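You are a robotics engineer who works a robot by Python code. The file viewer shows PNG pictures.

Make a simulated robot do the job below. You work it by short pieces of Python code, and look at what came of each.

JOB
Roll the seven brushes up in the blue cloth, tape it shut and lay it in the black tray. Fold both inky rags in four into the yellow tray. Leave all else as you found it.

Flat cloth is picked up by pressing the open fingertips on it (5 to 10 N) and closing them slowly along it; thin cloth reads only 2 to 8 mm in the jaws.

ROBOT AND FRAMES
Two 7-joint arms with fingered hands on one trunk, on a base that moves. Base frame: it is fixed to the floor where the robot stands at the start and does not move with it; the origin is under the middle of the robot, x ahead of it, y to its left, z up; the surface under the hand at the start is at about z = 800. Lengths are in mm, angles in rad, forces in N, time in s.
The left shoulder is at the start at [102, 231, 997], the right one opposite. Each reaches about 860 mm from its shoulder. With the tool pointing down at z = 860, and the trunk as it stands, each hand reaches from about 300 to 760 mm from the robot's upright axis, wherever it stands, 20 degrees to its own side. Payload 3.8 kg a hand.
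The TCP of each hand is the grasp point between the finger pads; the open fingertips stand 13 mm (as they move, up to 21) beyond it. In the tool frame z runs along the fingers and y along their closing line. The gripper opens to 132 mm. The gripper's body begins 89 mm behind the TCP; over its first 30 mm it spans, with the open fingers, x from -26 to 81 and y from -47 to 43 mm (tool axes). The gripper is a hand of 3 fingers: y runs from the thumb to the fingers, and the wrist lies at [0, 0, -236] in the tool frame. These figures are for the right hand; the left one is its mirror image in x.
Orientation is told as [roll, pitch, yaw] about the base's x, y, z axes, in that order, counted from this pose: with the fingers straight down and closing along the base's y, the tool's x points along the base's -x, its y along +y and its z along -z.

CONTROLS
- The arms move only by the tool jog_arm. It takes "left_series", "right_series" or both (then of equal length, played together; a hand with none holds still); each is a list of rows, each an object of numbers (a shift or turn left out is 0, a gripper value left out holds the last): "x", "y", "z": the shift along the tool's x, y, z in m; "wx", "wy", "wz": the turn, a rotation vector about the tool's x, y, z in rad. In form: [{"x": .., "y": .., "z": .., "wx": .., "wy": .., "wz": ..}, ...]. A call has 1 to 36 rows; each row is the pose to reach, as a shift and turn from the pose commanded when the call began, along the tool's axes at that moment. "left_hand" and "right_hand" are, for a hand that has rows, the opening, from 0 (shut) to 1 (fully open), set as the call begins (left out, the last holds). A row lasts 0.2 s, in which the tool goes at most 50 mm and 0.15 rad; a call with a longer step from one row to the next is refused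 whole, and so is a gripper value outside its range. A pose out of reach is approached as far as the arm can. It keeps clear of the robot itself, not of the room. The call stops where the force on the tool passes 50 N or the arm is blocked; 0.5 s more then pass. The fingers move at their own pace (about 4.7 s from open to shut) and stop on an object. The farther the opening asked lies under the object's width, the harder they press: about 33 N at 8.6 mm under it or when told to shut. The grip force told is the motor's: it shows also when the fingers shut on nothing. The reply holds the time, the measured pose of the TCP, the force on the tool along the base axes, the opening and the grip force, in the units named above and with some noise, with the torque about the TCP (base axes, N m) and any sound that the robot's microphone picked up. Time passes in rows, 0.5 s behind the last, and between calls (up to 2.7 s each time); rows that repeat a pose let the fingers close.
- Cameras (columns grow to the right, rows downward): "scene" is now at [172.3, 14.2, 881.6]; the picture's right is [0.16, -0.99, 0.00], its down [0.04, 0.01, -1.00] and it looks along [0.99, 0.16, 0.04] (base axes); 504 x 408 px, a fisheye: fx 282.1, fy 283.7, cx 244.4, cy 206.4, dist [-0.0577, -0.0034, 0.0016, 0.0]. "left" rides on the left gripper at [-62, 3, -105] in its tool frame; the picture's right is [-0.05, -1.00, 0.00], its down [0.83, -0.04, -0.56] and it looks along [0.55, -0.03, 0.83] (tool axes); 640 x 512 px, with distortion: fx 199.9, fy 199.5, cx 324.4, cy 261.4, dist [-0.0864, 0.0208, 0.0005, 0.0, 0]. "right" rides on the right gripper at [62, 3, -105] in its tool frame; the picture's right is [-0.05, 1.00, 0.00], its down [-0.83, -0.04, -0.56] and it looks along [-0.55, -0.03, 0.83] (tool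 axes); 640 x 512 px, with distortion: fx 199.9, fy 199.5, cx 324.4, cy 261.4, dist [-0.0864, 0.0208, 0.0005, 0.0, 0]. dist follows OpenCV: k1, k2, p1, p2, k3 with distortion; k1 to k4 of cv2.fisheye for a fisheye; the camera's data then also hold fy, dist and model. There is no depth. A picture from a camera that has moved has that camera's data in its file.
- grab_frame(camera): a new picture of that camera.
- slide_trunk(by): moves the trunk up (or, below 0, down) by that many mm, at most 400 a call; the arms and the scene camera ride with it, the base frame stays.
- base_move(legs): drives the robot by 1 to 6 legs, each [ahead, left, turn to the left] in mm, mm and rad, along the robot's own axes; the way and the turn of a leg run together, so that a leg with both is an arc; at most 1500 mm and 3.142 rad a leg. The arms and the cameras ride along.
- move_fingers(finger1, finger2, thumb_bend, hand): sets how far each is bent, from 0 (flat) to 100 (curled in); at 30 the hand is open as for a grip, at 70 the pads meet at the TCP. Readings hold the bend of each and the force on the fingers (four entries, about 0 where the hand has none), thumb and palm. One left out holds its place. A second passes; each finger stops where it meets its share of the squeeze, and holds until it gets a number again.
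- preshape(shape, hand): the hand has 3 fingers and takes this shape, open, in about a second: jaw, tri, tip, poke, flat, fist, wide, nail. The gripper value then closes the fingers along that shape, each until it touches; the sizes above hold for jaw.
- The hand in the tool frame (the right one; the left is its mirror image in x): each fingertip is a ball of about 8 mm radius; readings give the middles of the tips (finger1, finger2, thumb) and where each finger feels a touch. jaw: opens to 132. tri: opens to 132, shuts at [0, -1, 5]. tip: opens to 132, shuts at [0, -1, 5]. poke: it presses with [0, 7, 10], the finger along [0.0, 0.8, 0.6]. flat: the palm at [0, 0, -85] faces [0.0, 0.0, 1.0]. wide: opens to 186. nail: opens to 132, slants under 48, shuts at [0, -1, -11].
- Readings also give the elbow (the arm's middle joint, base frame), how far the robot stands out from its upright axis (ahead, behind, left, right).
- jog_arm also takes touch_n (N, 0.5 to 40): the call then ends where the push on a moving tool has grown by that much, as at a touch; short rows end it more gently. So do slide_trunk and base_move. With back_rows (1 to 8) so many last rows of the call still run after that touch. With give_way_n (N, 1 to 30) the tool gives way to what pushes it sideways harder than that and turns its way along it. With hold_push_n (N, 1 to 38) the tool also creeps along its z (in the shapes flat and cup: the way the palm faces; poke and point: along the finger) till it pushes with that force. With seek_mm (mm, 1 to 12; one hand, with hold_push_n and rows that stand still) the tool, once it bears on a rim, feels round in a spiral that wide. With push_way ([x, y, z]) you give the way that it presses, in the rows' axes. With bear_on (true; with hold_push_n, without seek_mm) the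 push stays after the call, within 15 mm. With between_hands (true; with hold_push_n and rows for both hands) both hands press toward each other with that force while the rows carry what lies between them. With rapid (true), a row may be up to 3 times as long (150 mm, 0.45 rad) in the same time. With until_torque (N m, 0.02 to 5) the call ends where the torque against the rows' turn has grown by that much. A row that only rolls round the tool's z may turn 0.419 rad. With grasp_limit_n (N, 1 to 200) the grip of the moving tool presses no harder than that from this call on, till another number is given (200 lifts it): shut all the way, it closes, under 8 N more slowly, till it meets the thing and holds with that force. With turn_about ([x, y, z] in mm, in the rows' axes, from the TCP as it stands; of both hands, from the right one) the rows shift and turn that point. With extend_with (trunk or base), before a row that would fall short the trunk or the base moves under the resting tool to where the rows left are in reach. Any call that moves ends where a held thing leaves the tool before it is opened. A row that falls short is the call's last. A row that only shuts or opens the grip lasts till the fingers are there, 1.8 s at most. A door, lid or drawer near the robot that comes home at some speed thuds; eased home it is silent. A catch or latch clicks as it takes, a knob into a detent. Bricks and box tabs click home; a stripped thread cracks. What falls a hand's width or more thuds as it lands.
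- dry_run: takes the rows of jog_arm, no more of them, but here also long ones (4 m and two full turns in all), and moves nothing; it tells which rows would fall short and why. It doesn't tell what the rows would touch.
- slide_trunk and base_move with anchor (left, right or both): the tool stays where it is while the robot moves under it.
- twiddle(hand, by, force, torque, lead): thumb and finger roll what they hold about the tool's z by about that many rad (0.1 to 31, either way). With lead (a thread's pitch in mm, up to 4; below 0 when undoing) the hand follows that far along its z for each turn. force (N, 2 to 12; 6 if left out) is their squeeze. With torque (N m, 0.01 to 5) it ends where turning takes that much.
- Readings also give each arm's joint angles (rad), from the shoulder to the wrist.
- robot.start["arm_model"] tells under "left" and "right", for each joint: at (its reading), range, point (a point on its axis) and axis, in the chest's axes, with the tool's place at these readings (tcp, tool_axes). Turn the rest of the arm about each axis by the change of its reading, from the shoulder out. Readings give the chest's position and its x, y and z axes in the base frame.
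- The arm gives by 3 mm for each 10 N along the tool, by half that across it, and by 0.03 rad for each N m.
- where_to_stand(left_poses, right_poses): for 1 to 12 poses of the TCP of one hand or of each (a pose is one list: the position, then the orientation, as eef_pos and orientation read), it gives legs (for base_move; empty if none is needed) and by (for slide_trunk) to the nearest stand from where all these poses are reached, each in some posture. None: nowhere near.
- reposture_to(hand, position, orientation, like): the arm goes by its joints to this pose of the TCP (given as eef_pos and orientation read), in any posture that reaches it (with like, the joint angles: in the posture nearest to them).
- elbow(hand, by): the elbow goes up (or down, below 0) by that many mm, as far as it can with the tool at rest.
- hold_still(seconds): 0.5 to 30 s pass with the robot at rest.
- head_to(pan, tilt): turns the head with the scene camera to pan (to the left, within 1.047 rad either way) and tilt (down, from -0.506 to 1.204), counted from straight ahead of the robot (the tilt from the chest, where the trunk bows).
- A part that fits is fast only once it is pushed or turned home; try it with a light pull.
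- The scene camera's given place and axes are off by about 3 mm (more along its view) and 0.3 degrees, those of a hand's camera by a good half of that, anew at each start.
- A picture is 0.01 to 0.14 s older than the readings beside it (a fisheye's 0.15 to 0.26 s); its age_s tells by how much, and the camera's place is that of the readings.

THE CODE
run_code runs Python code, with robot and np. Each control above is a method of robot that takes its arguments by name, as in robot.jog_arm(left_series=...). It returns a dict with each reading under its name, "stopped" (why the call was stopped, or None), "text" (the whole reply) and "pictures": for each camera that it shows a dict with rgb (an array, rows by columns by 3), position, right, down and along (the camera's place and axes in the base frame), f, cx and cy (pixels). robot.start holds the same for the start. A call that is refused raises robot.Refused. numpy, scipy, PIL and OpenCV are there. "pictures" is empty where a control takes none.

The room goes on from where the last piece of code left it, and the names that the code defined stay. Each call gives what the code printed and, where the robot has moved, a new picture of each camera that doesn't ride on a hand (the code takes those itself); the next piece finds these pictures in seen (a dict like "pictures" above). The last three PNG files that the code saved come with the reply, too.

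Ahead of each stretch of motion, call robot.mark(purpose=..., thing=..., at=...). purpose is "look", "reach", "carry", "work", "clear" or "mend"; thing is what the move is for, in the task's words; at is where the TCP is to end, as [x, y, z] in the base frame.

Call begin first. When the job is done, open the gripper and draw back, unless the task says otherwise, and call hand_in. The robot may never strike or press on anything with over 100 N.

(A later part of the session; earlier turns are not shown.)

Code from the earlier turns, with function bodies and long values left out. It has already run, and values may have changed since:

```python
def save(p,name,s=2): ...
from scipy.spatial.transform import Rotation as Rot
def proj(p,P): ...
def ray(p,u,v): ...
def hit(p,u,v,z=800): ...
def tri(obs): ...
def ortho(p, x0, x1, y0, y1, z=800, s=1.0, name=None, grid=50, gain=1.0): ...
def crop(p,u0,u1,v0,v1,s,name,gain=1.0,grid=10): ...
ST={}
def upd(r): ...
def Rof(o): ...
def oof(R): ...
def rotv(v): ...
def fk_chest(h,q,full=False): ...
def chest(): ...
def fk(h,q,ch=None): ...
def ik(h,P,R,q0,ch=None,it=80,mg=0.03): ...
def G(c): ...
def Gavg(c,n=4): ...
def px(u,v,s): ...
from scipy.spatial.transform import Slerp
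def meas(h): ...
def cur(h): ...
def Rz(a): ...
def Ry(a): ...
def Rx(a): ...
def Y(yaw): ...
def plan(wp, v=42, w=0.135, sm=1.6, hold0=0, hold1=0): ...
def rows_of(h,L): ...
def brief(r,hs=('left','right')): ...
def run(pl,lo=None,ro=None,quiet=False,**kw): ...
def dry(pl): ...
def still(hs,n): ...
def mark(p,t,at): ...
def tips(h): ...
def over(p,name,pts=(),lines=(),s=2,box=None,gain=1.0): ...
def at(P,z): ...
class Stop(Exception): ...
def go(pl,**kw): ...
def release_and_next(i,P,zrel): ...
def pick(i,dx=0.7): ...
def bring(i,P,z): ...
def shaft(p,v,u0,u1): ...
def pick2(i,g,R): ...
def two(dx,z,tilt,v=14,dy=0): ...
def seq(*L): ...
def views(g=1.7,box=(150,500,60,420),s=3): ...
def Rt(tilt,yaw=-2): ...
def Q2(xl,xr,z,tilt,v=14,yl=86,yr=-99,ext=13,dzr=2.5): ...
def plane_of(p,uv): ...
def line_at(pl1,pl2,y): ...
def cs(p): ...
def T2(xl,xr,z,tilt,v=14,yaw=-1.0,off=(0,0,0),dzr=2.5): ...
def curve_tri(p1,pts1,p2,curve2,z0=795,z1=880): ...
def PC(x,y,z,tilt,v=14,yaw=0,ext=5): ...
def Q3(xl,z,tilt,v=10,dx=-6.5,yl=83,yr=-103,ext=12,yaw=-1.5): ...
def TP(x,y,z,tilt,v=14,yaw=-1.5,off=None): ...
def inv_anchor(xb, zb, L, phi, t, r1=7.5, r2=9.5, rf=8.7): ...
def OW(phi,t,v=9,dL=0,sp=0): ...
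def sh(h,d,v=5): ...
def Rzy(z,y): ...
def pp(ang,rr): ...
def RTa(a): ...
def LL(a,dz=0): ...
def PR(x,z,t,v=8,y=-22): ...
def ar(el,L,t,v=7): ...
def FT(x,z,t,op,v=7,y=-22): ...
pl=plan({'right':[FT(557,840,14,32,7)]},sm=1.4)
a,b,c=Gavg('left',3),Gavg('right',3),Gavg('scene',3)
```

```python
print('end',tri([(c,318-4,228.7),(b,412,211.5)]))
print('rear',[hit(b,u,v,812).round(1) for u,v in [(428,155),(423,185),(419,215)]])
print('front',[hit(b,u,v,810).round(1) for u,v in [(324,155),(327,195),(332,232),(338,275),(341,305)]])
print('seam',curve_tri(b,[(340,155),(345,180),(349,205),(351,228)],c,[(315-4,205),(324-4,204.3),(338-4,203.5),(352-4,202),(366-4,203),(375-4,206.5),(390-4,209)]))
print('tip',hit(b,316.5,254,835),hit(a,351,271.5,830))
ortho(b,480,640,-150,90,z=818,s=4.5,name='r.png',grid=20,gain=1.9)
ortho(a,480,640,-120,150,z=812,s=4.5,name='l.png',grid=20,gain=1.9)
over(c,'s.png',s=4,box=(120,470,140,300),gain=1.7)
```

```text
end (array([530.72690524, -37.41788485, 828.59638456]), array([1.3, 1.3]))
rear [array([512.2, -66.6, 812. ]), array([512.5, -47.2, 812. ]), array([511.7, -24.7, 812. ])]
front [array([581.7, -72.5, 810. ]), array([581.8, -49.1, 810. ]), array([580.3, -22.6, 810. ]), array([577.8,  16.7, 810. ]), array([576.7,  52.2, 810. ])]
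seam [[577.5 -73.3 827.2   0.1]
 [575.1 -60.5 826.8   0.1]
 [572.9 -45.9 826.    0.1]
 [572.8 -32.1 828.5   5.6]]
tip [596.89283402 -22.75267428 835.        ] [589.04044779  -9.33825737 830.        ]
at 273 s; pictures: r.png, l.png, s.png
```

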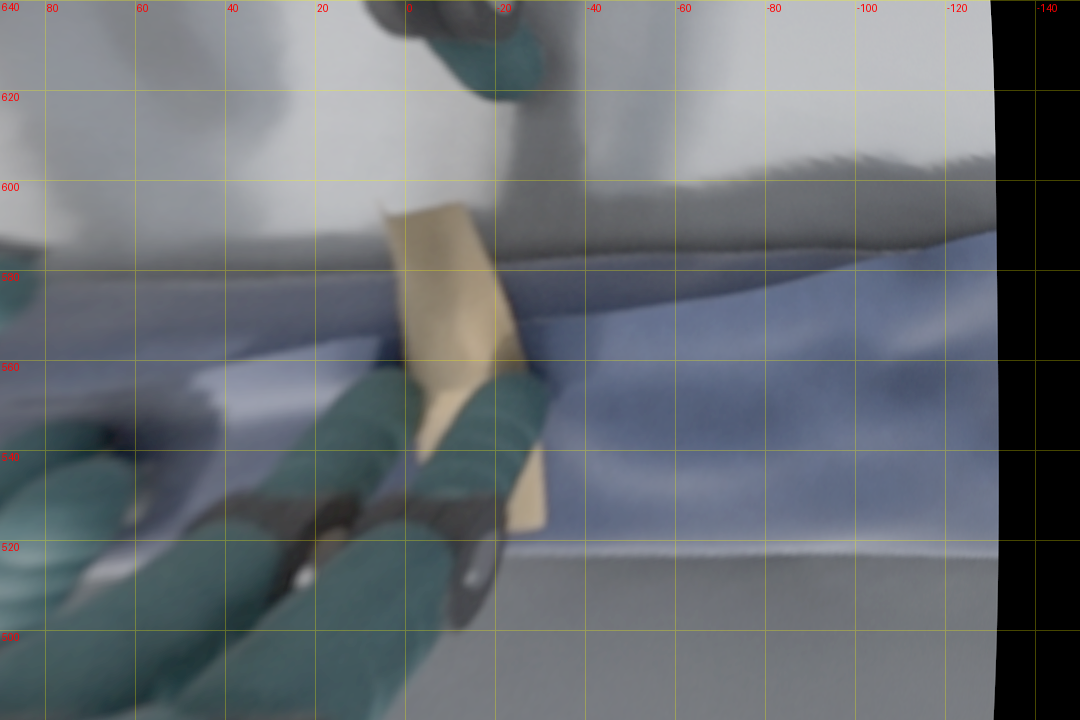

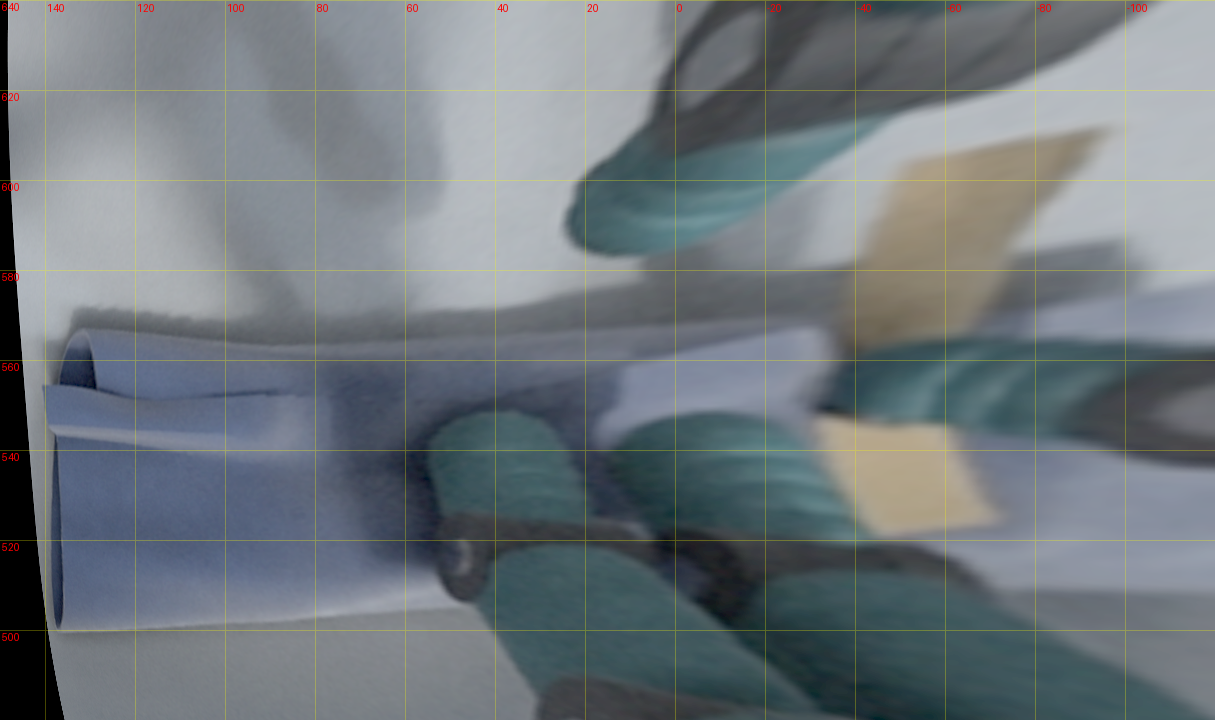

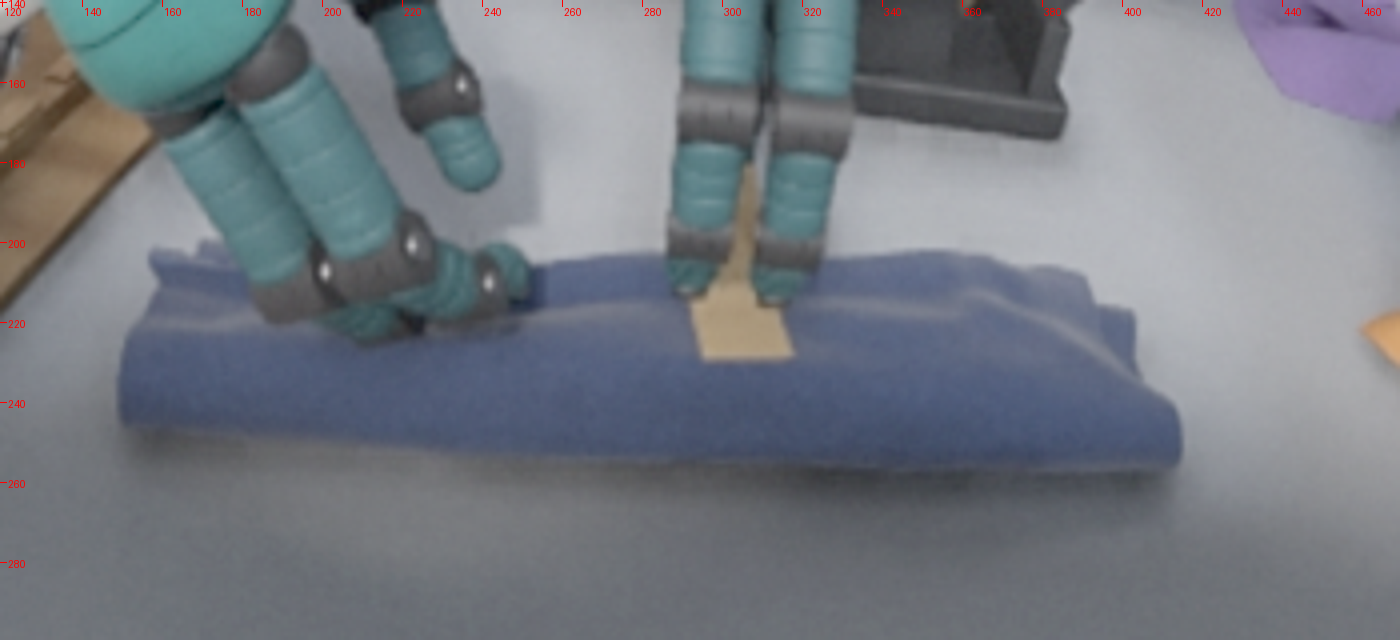

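```python
def TT(x,z,t,op,v=7,y=-21): return TP(x,y,z,t,v,yaw=1.0,off=(0,-(op/2+9),4))
pl=plan({'right':[TT(620,846,8,60,12),TT(590,853,3,74,12),TT(575,845,0,74,9),TT(577,831.5,0,74,6),TT(584,823,0,74,5),TT(589.5,815,0,74,4)]},sm=1.3)
dry(pl)
mark('work','tape',pl['right'][-1][0])
r=go(pl,ro=74)
print(tips('right').round(1))
a,b,c=Gavg('left',3),Gavg('right',3),Gavg('scene',3)
over(a,'l.png',s=6,box=(230,390,220,360),gain=1.7)
over(b,'r.png',s=5,box=(220,430,150,310),gain=1.7)
over(c,'s.png',s=6,box=(220,400,160,290),gain=1.7)
```

```text
dry 16 rows: every row is in reach
right fingertips at the last pose, as now bent (base frame): [[510.0, -34.0, 814.0], [510.0, -10.0, 814.0], [580.0, -21.0, 815.0]]
t 276.2 stopped: None
  right [543.7, -22.1, 818.6] [-0.1 -0.1 90.9] F [-0.1, -0.2, 0.2] w 74.2 grip 0.0 tips [[12.4, 42.9, 5.5], [-12.8, 44.7, 4.8], [0.3, -46.8, 3.9]] q [1.852, 0.539, -1.925, 1.693, 1.681, -0.939, -1.703]
  >> right joints allow a turn about the tool's z of: [5.236, -1.222]
[[501.  -35.1 813. ]
 [498.8 -10.  813.7]
 [590.5 -21.7 814.8]]
at 276 s; pictures: scene, l.png, r.png, s.png
```

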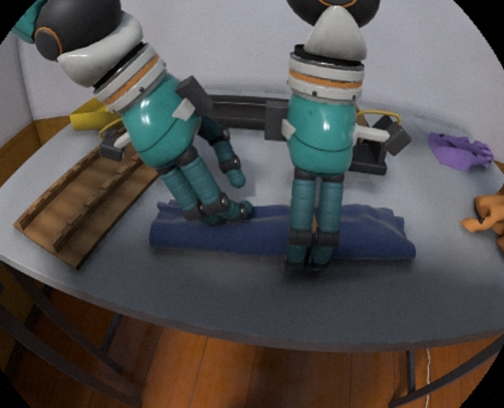

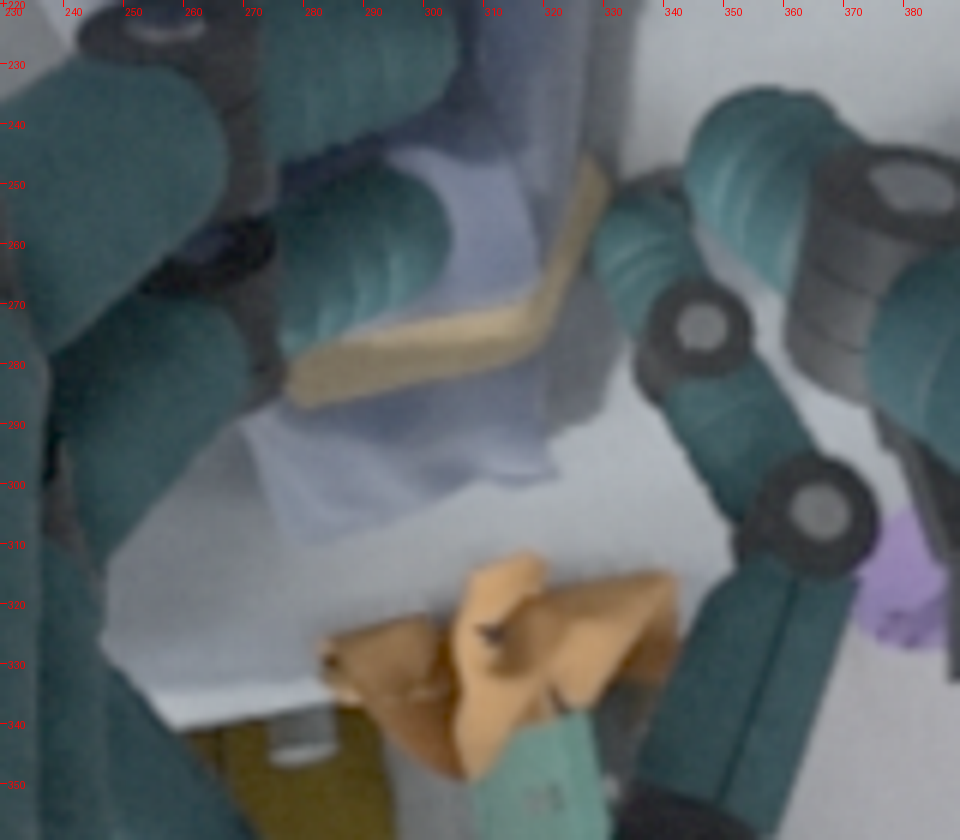

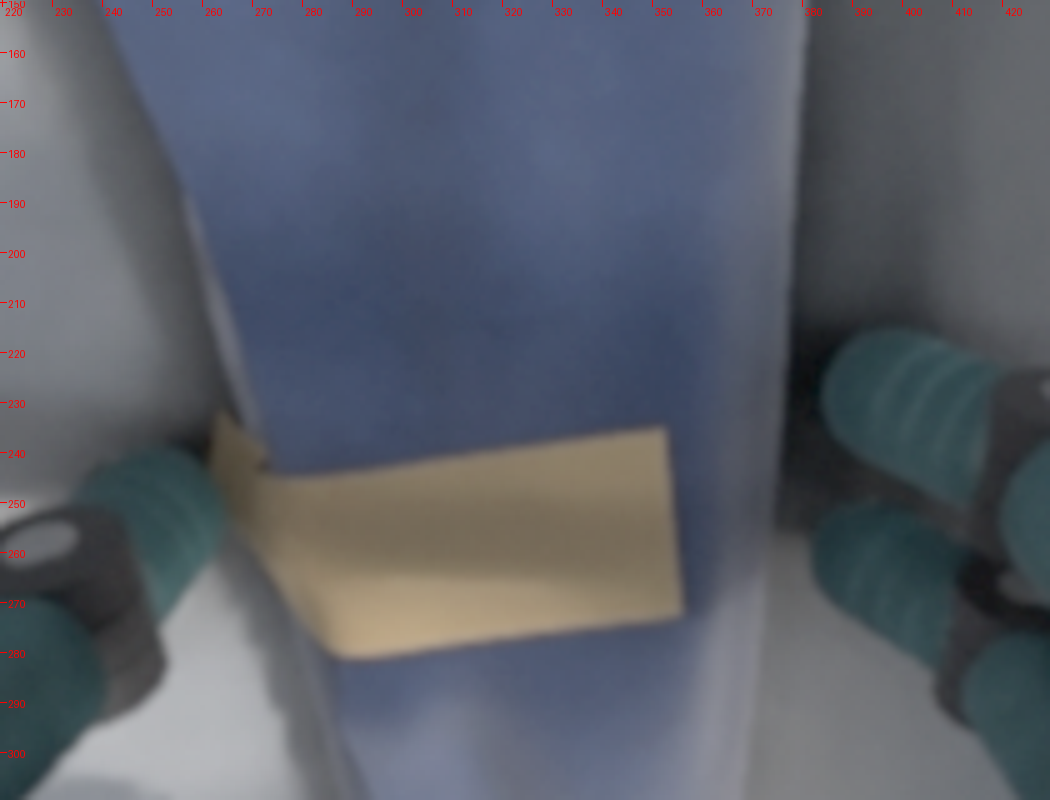

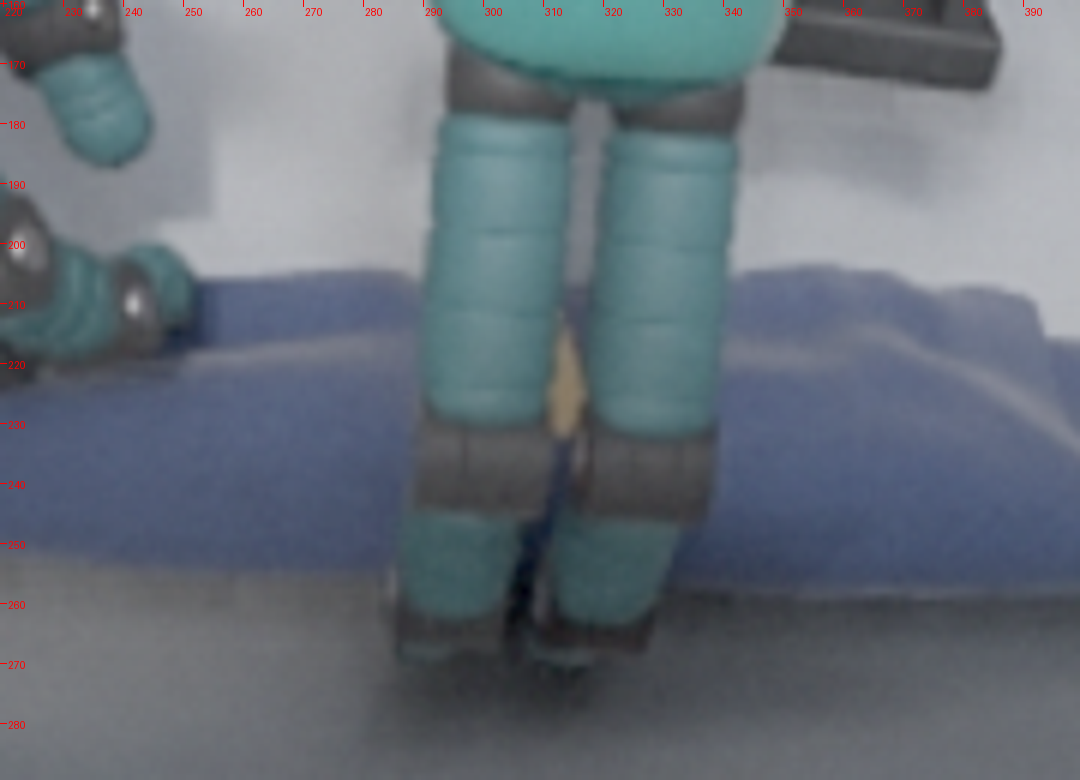

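```python
mark('work','tape',cur('right')[0])
r=go(plan({'right':[sh('right',(0.5,0.5,-2.2),3)]},sm=1.0),quiet=True)
r=go(still(['right'],4),ro=45,grasp_limit_n=10)
print(tips('right').round(1))
a,b,c=Gavg('left',3),Gavg('right',3),Gavg('scene',3)
over(a,'l.png',s=6,box=(230,390,220,360),gain=1.7)
over(b,'r.png',s=5,box=(220,430,150,310),gain=1.7)
over(c,'s.png',s=4,box=(120,470,140,300),gain=1.7)
```

```text
t 278.9 stopped: None
  right [544.4, -20.7, 817.4] [-0.3 -0.1 91. ] F [-0.3, -0.3, 1.9] w 58.8 grip 9.5 tips [[11.4, 37.5, 5.4], [-12.3, 37.3, 4.4], [0.1, -39.9, 3.6]] q [1.848, 0.534, -1.925, 1.686, 1.677, -0.937, -1.702]
  >> left_mean force: [-0.24, 0.25, 1.09]
  >> right_mean force: [-0.3, -0.23, 0.88]
  >> right_touch: [[10.8, 29.2, 6.7], [-12.2, 29.9, 5.9], [0.4, -31.3, 5.2]]
  >> right joints allow a turn about the tool's z of: [5.236, -1.222]
[[507.1 -32.7 811.8]
 [506.9  -9.  812.8]
 [584.3 -20.1 814. ]]
at 279 s; pictures: scene, l.png, r.png, s.png
```

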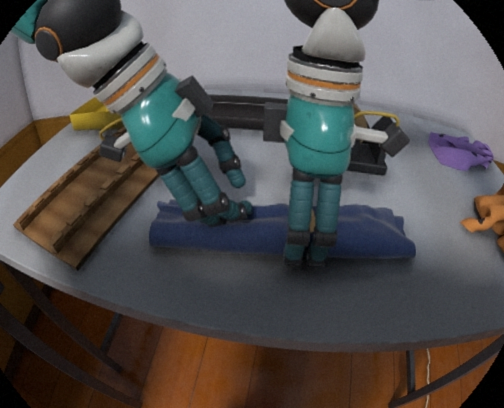

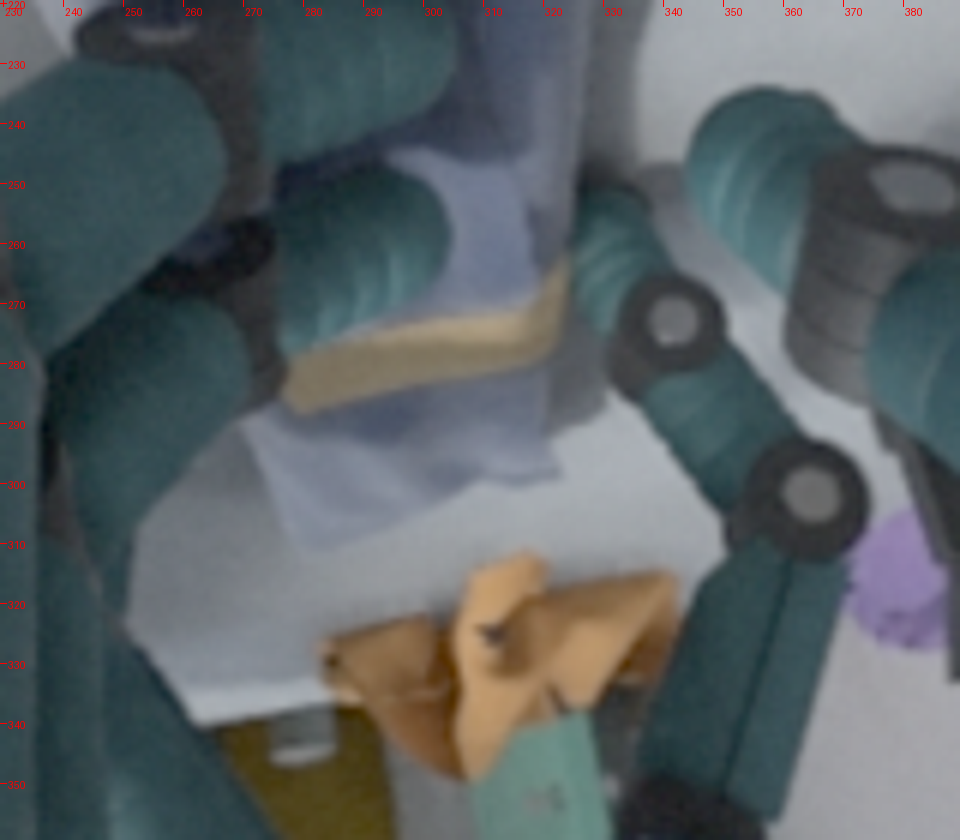

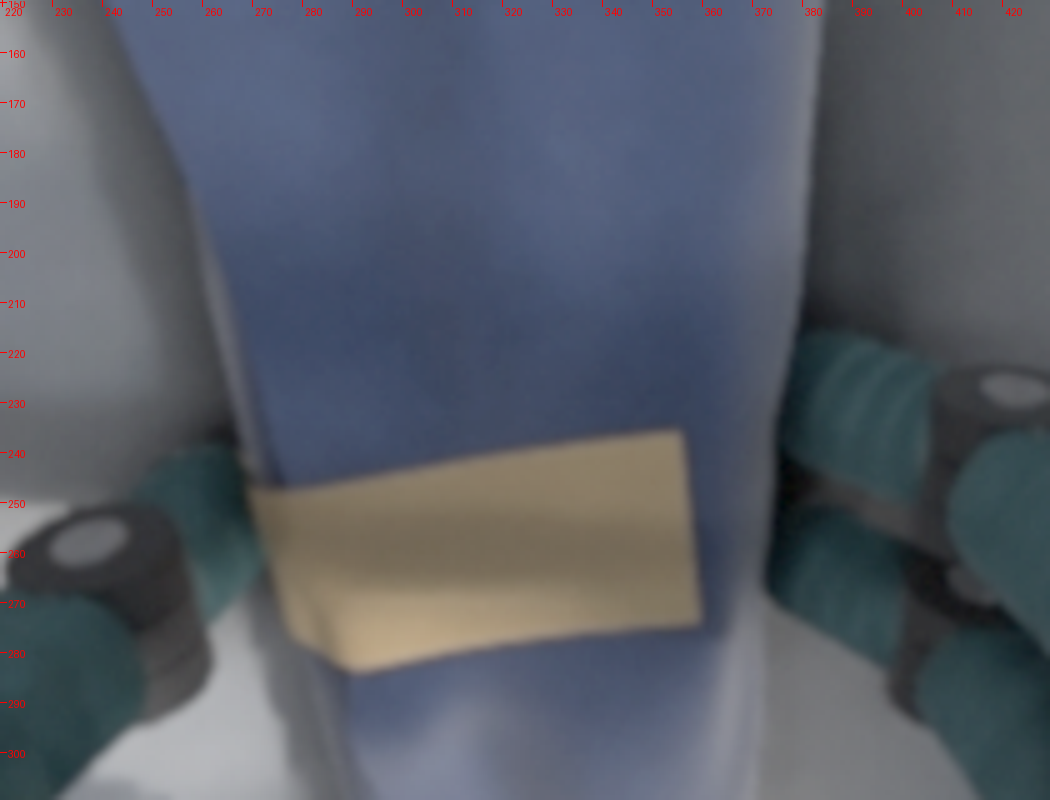

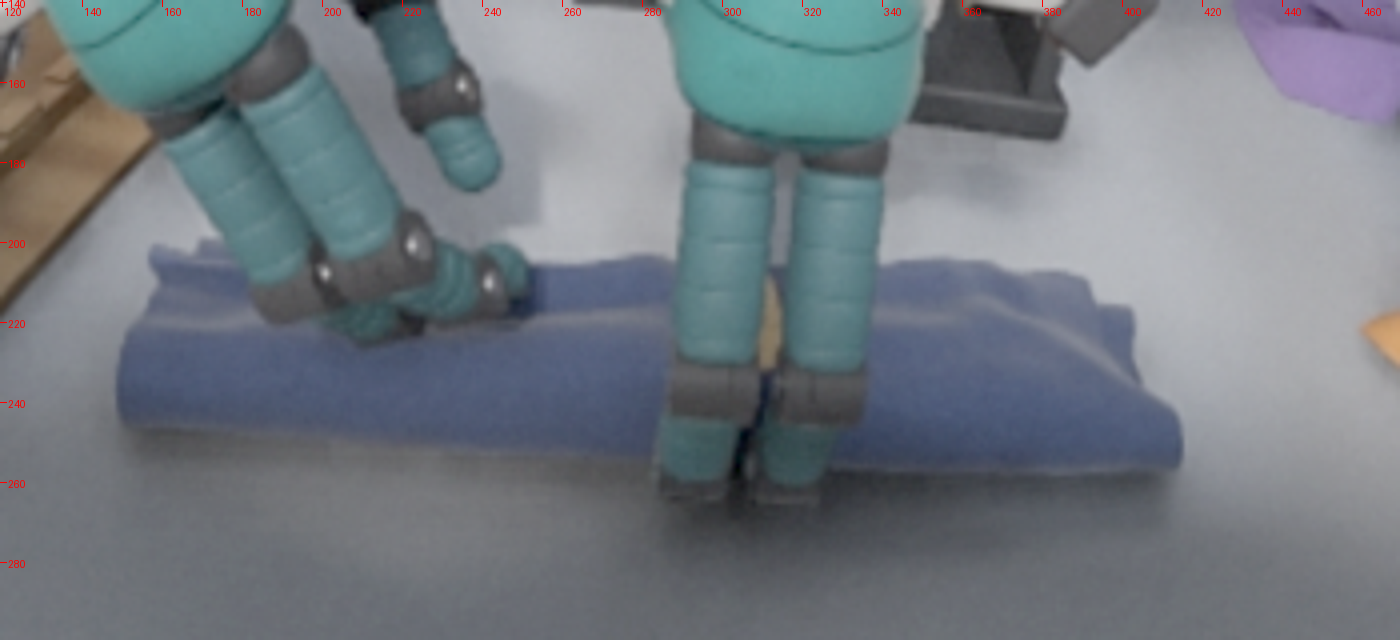

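```python
PL,RL=cur('left'); PRr,RR=cur('right'); RLv=Rt(0,1.5)
pl=plan({'left':[(PL+[0,4,16],RL,14),((540,76,856),Slerp([0,1],Rot.from_matrix([RL,RLv]))(.6).as_matrix(),14),((533,84,846),RLv,12),((533,84,838),RLv,8)],
         'right':[(PRr,RR),(PRr,RR),(PRr+[0,0,6],RR,3),(PRr+[0,0,14],RR,4)]})
dry(pl)
mark('carry','blue cloth',pl['right'][-1][0])
r=go(pl,lo=82)
print(tips('right').round(1))
a,b,c=Gavg('left',3),Gavg('right',3),Gavg('scene',3)
over(a,'l.png',s=4,box=(200,450,110,380),gain=1.7)
over(b,'r.png',s=3,box=(170,470,20,380),gain=1.7)
over(c,'s.png',s=4,box=(120,470,140,300),gain=1.7)
```

```text
dry 10 rows: every row is in reach
left fingertips at the last pose, as now bent (base frame): [[513.0, 96.0, 833.0], [514.0, 72.0, 833.0], [554.0, 85.0, 833.0]]
right fingertips at the last pose, as now bent (base frame): [[508.0, -34.0, 825.0], [507.0, -10.0, 825.0], [583.0, -20.0, 827.0]]
t 281.4 stopped: None
  left [533.1, 84.3, 838.5] [-0.3 -0.1 91.3] F [-0.2, -0.2, 0.0] w 83.1 grip 0.0 tips [[-12.2, 48.8, 5.4], [12.3, 49.4, 4.7], [-0.7, -50.0, 3.8]] q [2.042, 0.646, -2.176, 1.871, -1.36, 0.73, 1.431]
  right [544.9, -21.4, 830.4] [-0.2 -0.1 90.9] F [-0.2, 0.1, -0.8] w 38.4 grip 1.1 tips [[12.4, 24.1, 5.8], [-12.7, 25.4, 4.9], [-0.3, -26.4, 3.0]] q [1.866, 0.553, -1.909, 1.702, 1.695, -0.956, -1.709]
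  >> left joints allow a turn about the tool's z of: [4.363, -1.92]
  >> right joints allow a turn about the tool's z of: [5.236, -1.222]
[[521.  -34.2 824.5]
 [519.3  -9.1 825.4]
 [571.3 -20.7 827.5]]
at 282 s; pictures: scene, l.png, r.png, s.png
```

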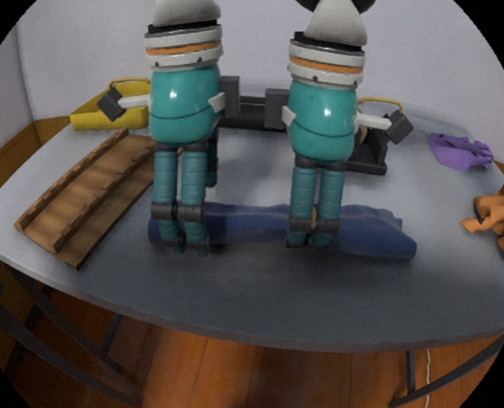

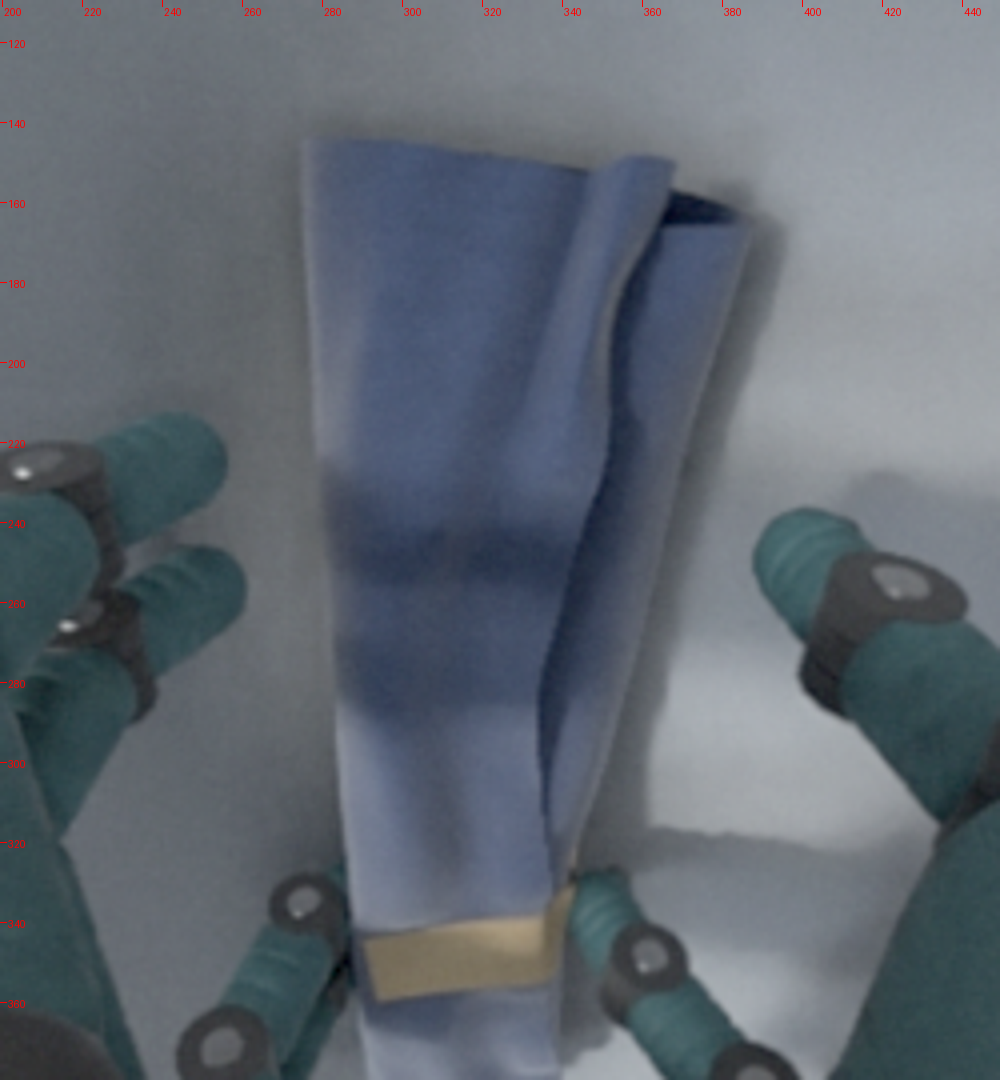

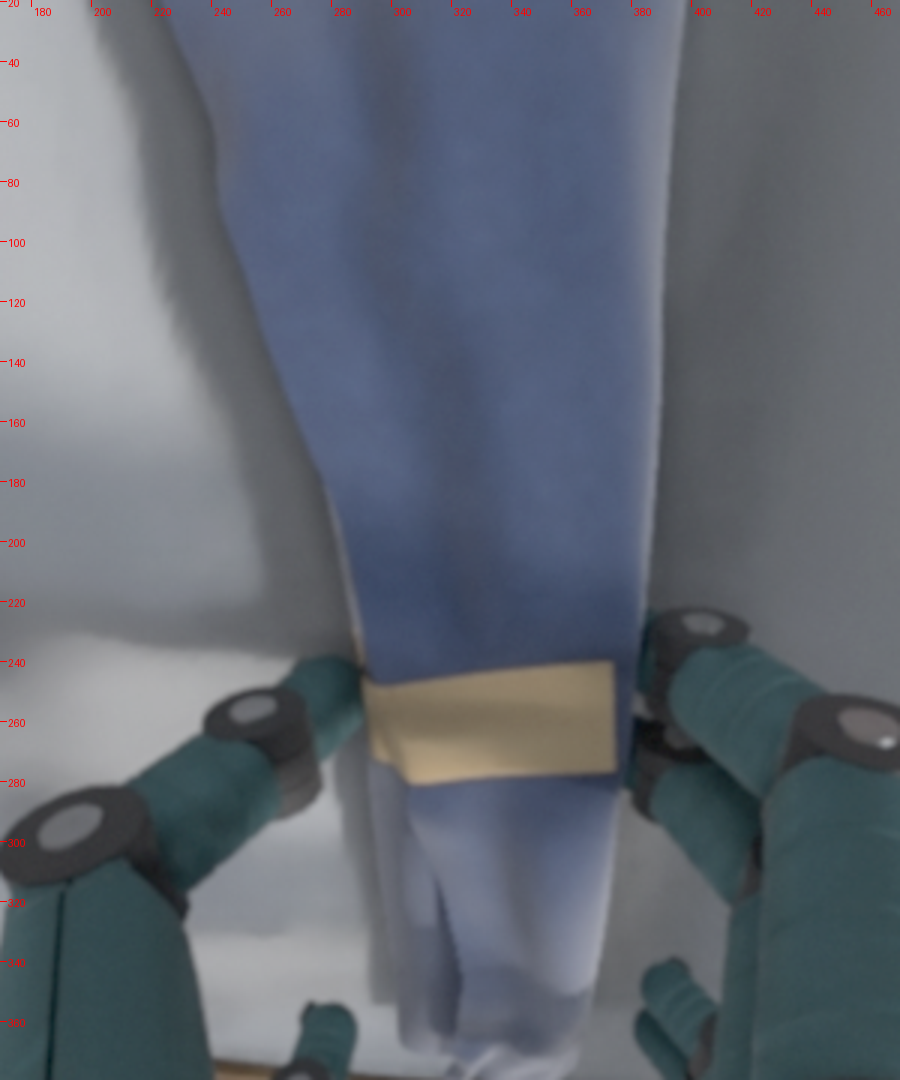

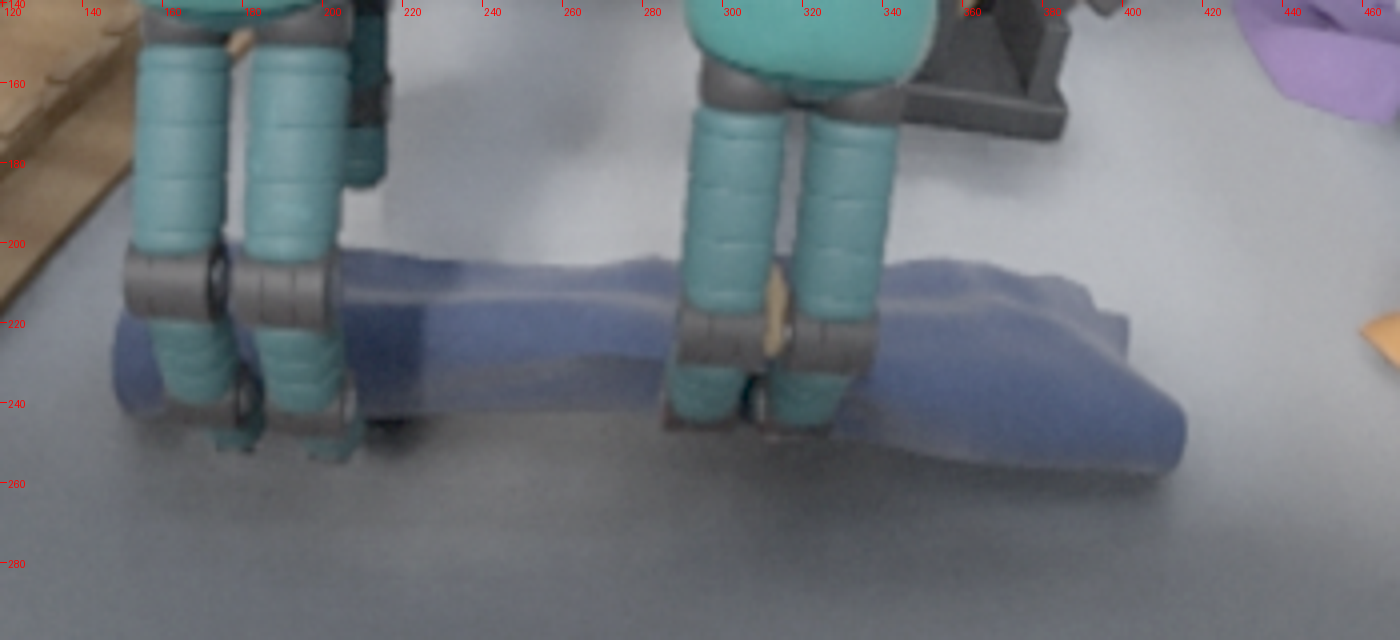

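```python
mark('reach','blue cloth',(534,84,814))
r=go(plan({'left':[((534.5,82,814.5),RLv,8)]},sm=1.3),lo=76,quiet=True)
r=go(still(['left','right'],8),lo=22,ro=26,grasp_limit_n=7)
print(tips('left').round(1),tips('right').round(1))
a,b,c=Gavg('left',3),Gavg('right',3),Gavg('scene',3)
over(a,'l.png',s=4,box=(200,450,110,400),gain=1.7)
over(b,'r.png',s=3,box=(170,470,20,380),gain=1.7)
over(c,'s.png',s=4,box=(120,470,140,300),gain=1.7)
```

```text
t 286.0 stopped: None
  left [534.9, 82.4, 815.6] [-0.3  0.  91.3] F [-0.6, 0.0, 2.6] w 33.3 grip 5.3 tips [[-12.3, 24.4, 4.9], [12.2, 24.0, 5.7], [-0.1, -24.7, 4.7]] q [1.997, 0.609, -2.19, 1.831, -1.393, 0.703, 1.449]
  right [544.7, -21.4, 830.3] [-0.2  0.  90.9] F [0.0, -0.2, -0.4] w 22.3 grip 0.9 tips [[11.7, 18.8, 6.1], [-11.6, 18.7, 5.1], [-0.1, -20.9, 4.4]] q [1.864, 0.553, -1.909, 1.702, 1.695, -0.956, -1.709]
  >> left_mean force: [-0.48, -0.01, 1.77]
  >> left_touch: [[-11.9, 17.5, 7.8], -, [-0.4, -18.0, 9.1]]
  >> right_mean force: [-0.17, -0.25, -0.4]
  >> left joints allow a turn about the tool's z of: [4.363, -1.92]
  >> right joints allow a turn about the tool's z of: [5.236, -1.222]
[[510.2  94.1 810.6]
 [511.2  69.6 809.8]
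 [559.6  83.1 811. ]] [[526.1 -33.4 824.1]
 [525.8 -10.1 825.1]
 [565.6 -21.  826. ]]
at 286 s; pictures: scene, l.png, r.png, s.png
```

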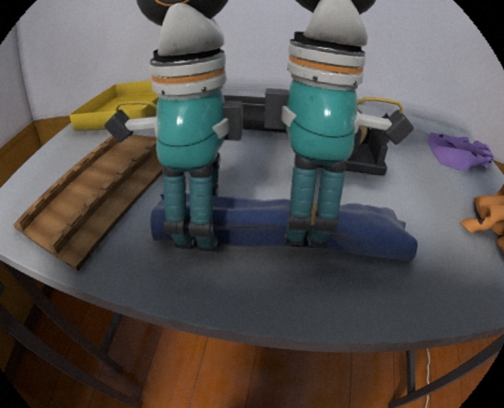

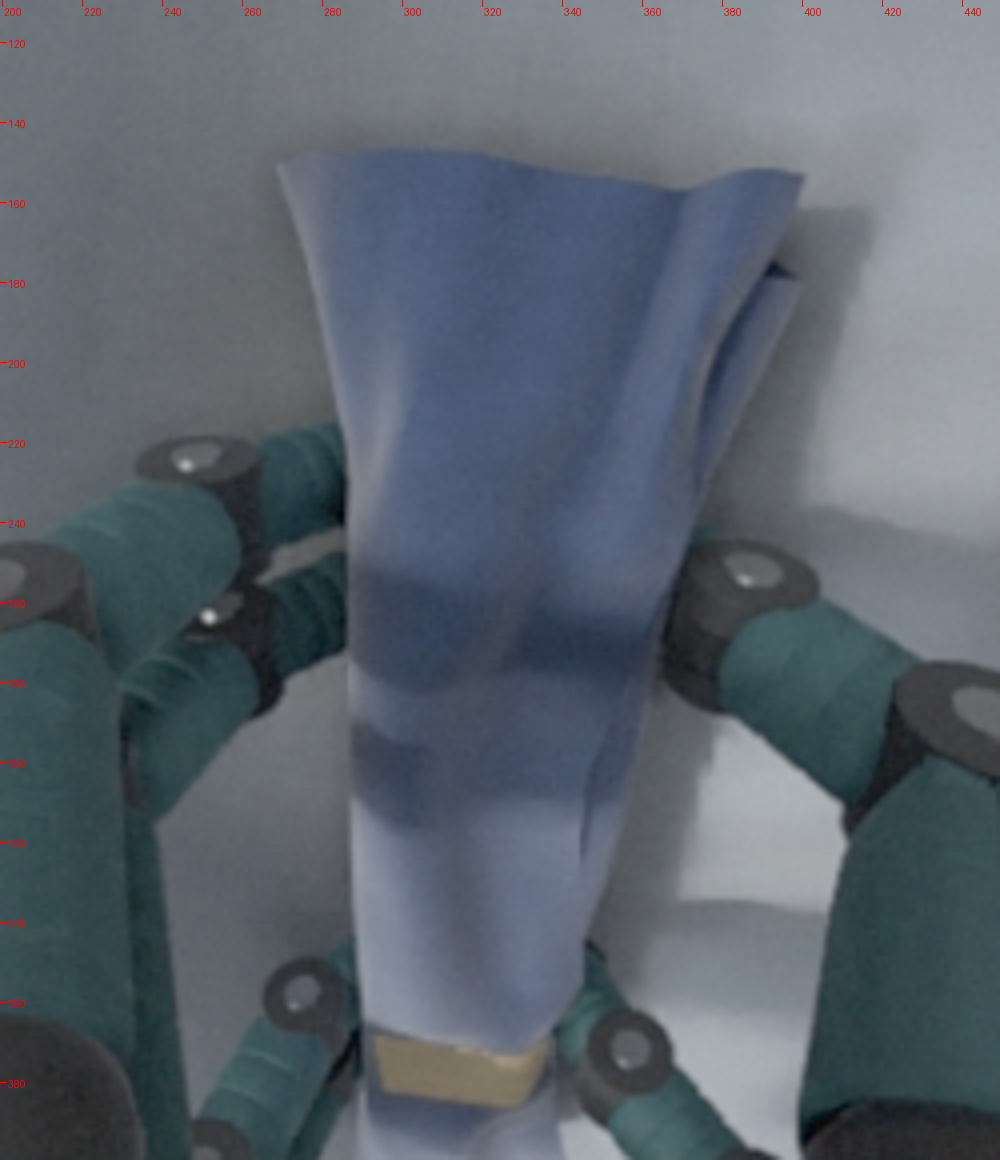

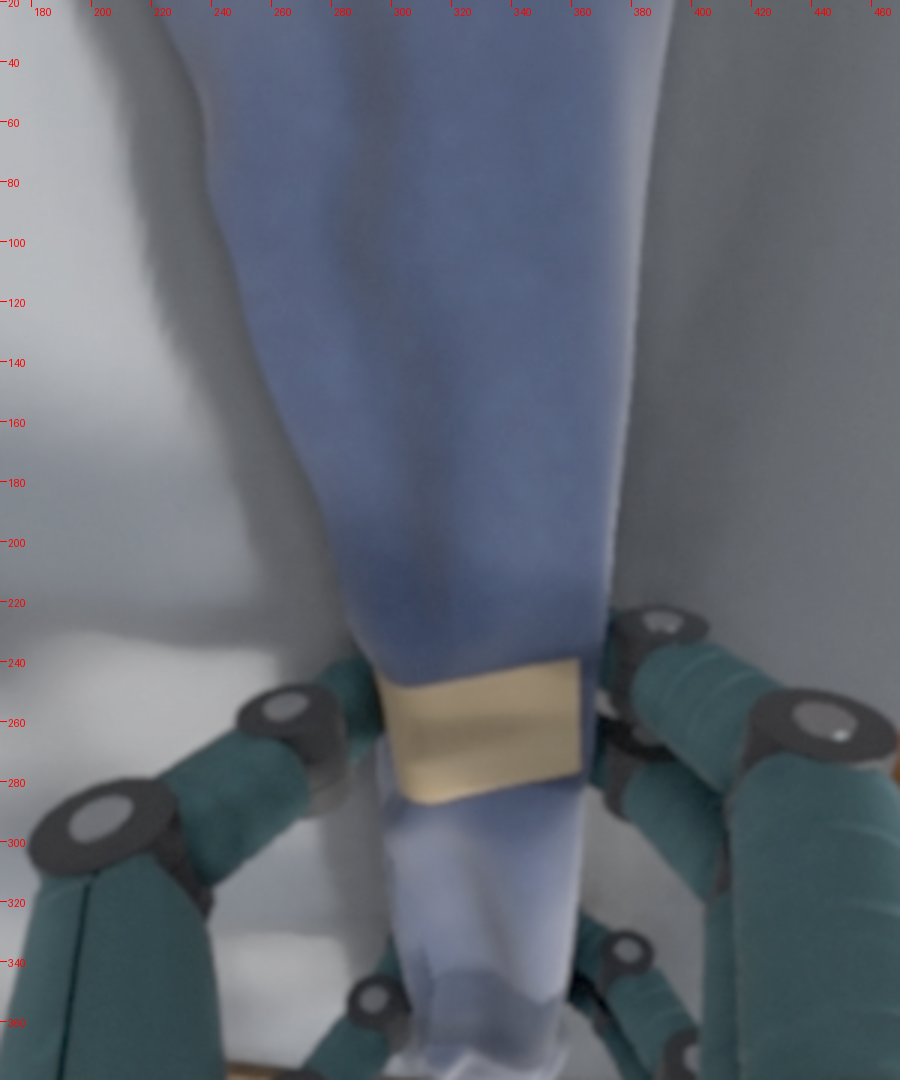

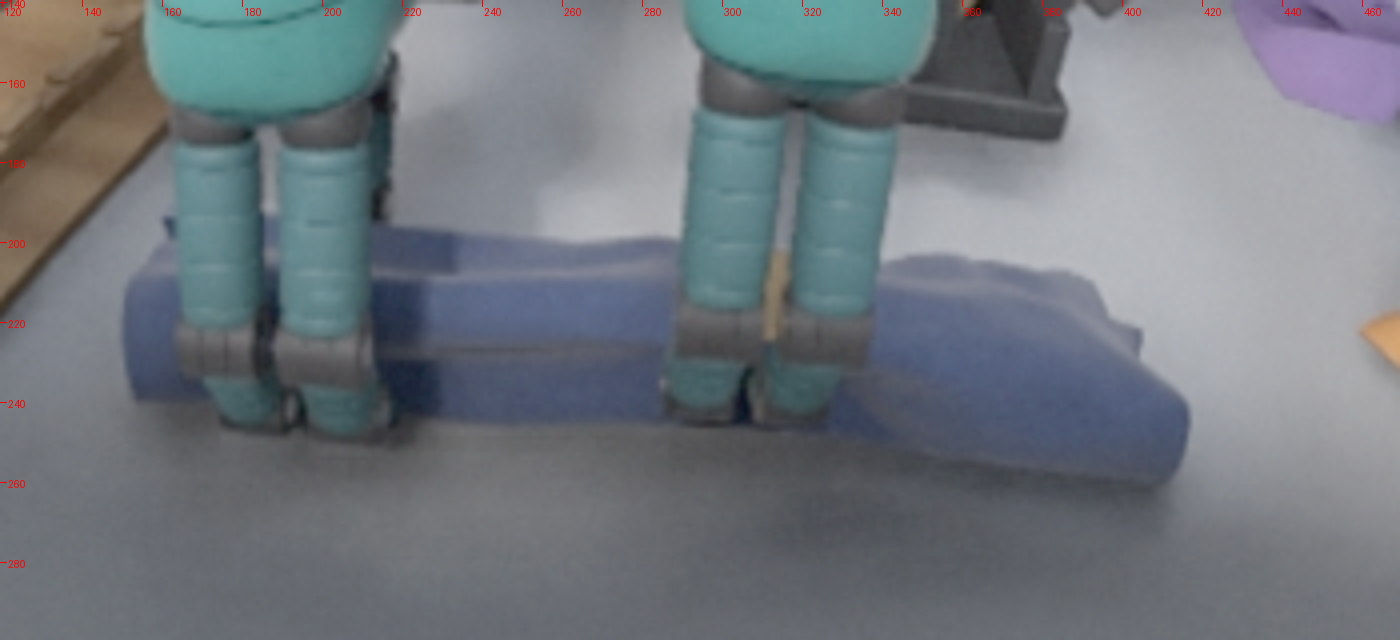

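```python
PRr,RR=cur('right')
mark('reach','blue cloth',(544,-24,817))
r=go(plan({'right':[(PRr+[0,0,-1],RR,0.5),((543.5,-23,822),RR,5),((543,-23,817.2),RR,4)]},sm=1.2),ro=56,quiet=True)
r=go(still(['right'],6),ro=18,grasp_limit_n=8)
print(tips('right').round(1), ST['left_width'],ST['left_finger_force'])
a,b,c=Gavg('left',3),Gavg('right',3),Gavg('scene',3)
over(a,'l.png',s=4,box=(200,450,110,400),gain=1.7)
over(b,'r.png',s=3,box=(170,470,20,380),gain=1.7)
over(c,'s.png',s=4,box=(120,470,140,300),gain=1.7)
```

```text
t 291.0 stopped: None
  right [543.3, -22.4, 817.8] [-0.1  0.  90.9] F [0.3, -0.2, 2.8] w 30.0 grip 5.4 tips [[12.2, 24.1, 6.2], [-11.7, 24.7, 6.1], [-0.1, -26.8, 5.4]] q [1.841, 0.541, -1.918, 1.689, 1.676, -0.944, -1.705]
  >> left_mean force: [-0.59, -0.1, 4.23]
  >> left_touch: [[-12.4, 16.7, 7.8], [12.1, 17.8, 7.5], [0.2, -18.2, 7.7]]
  >> right_mean force: [-0.13, -0.3, 2.21]
  >> right_touch: [[10.4, 17.7, 8.3], [-11.9, 19.3, 9.2], -]
  >> right joints allow a turn about the tool's z of: [5.236, -1.222]
[[519.4 -35.  811.6]
 [518.4 -11.1 811.7]
 [570.1 -21.9 812.4]] 32.9 5.4
at 292 s; pictures: scene, l.png, r.png, s.png
```

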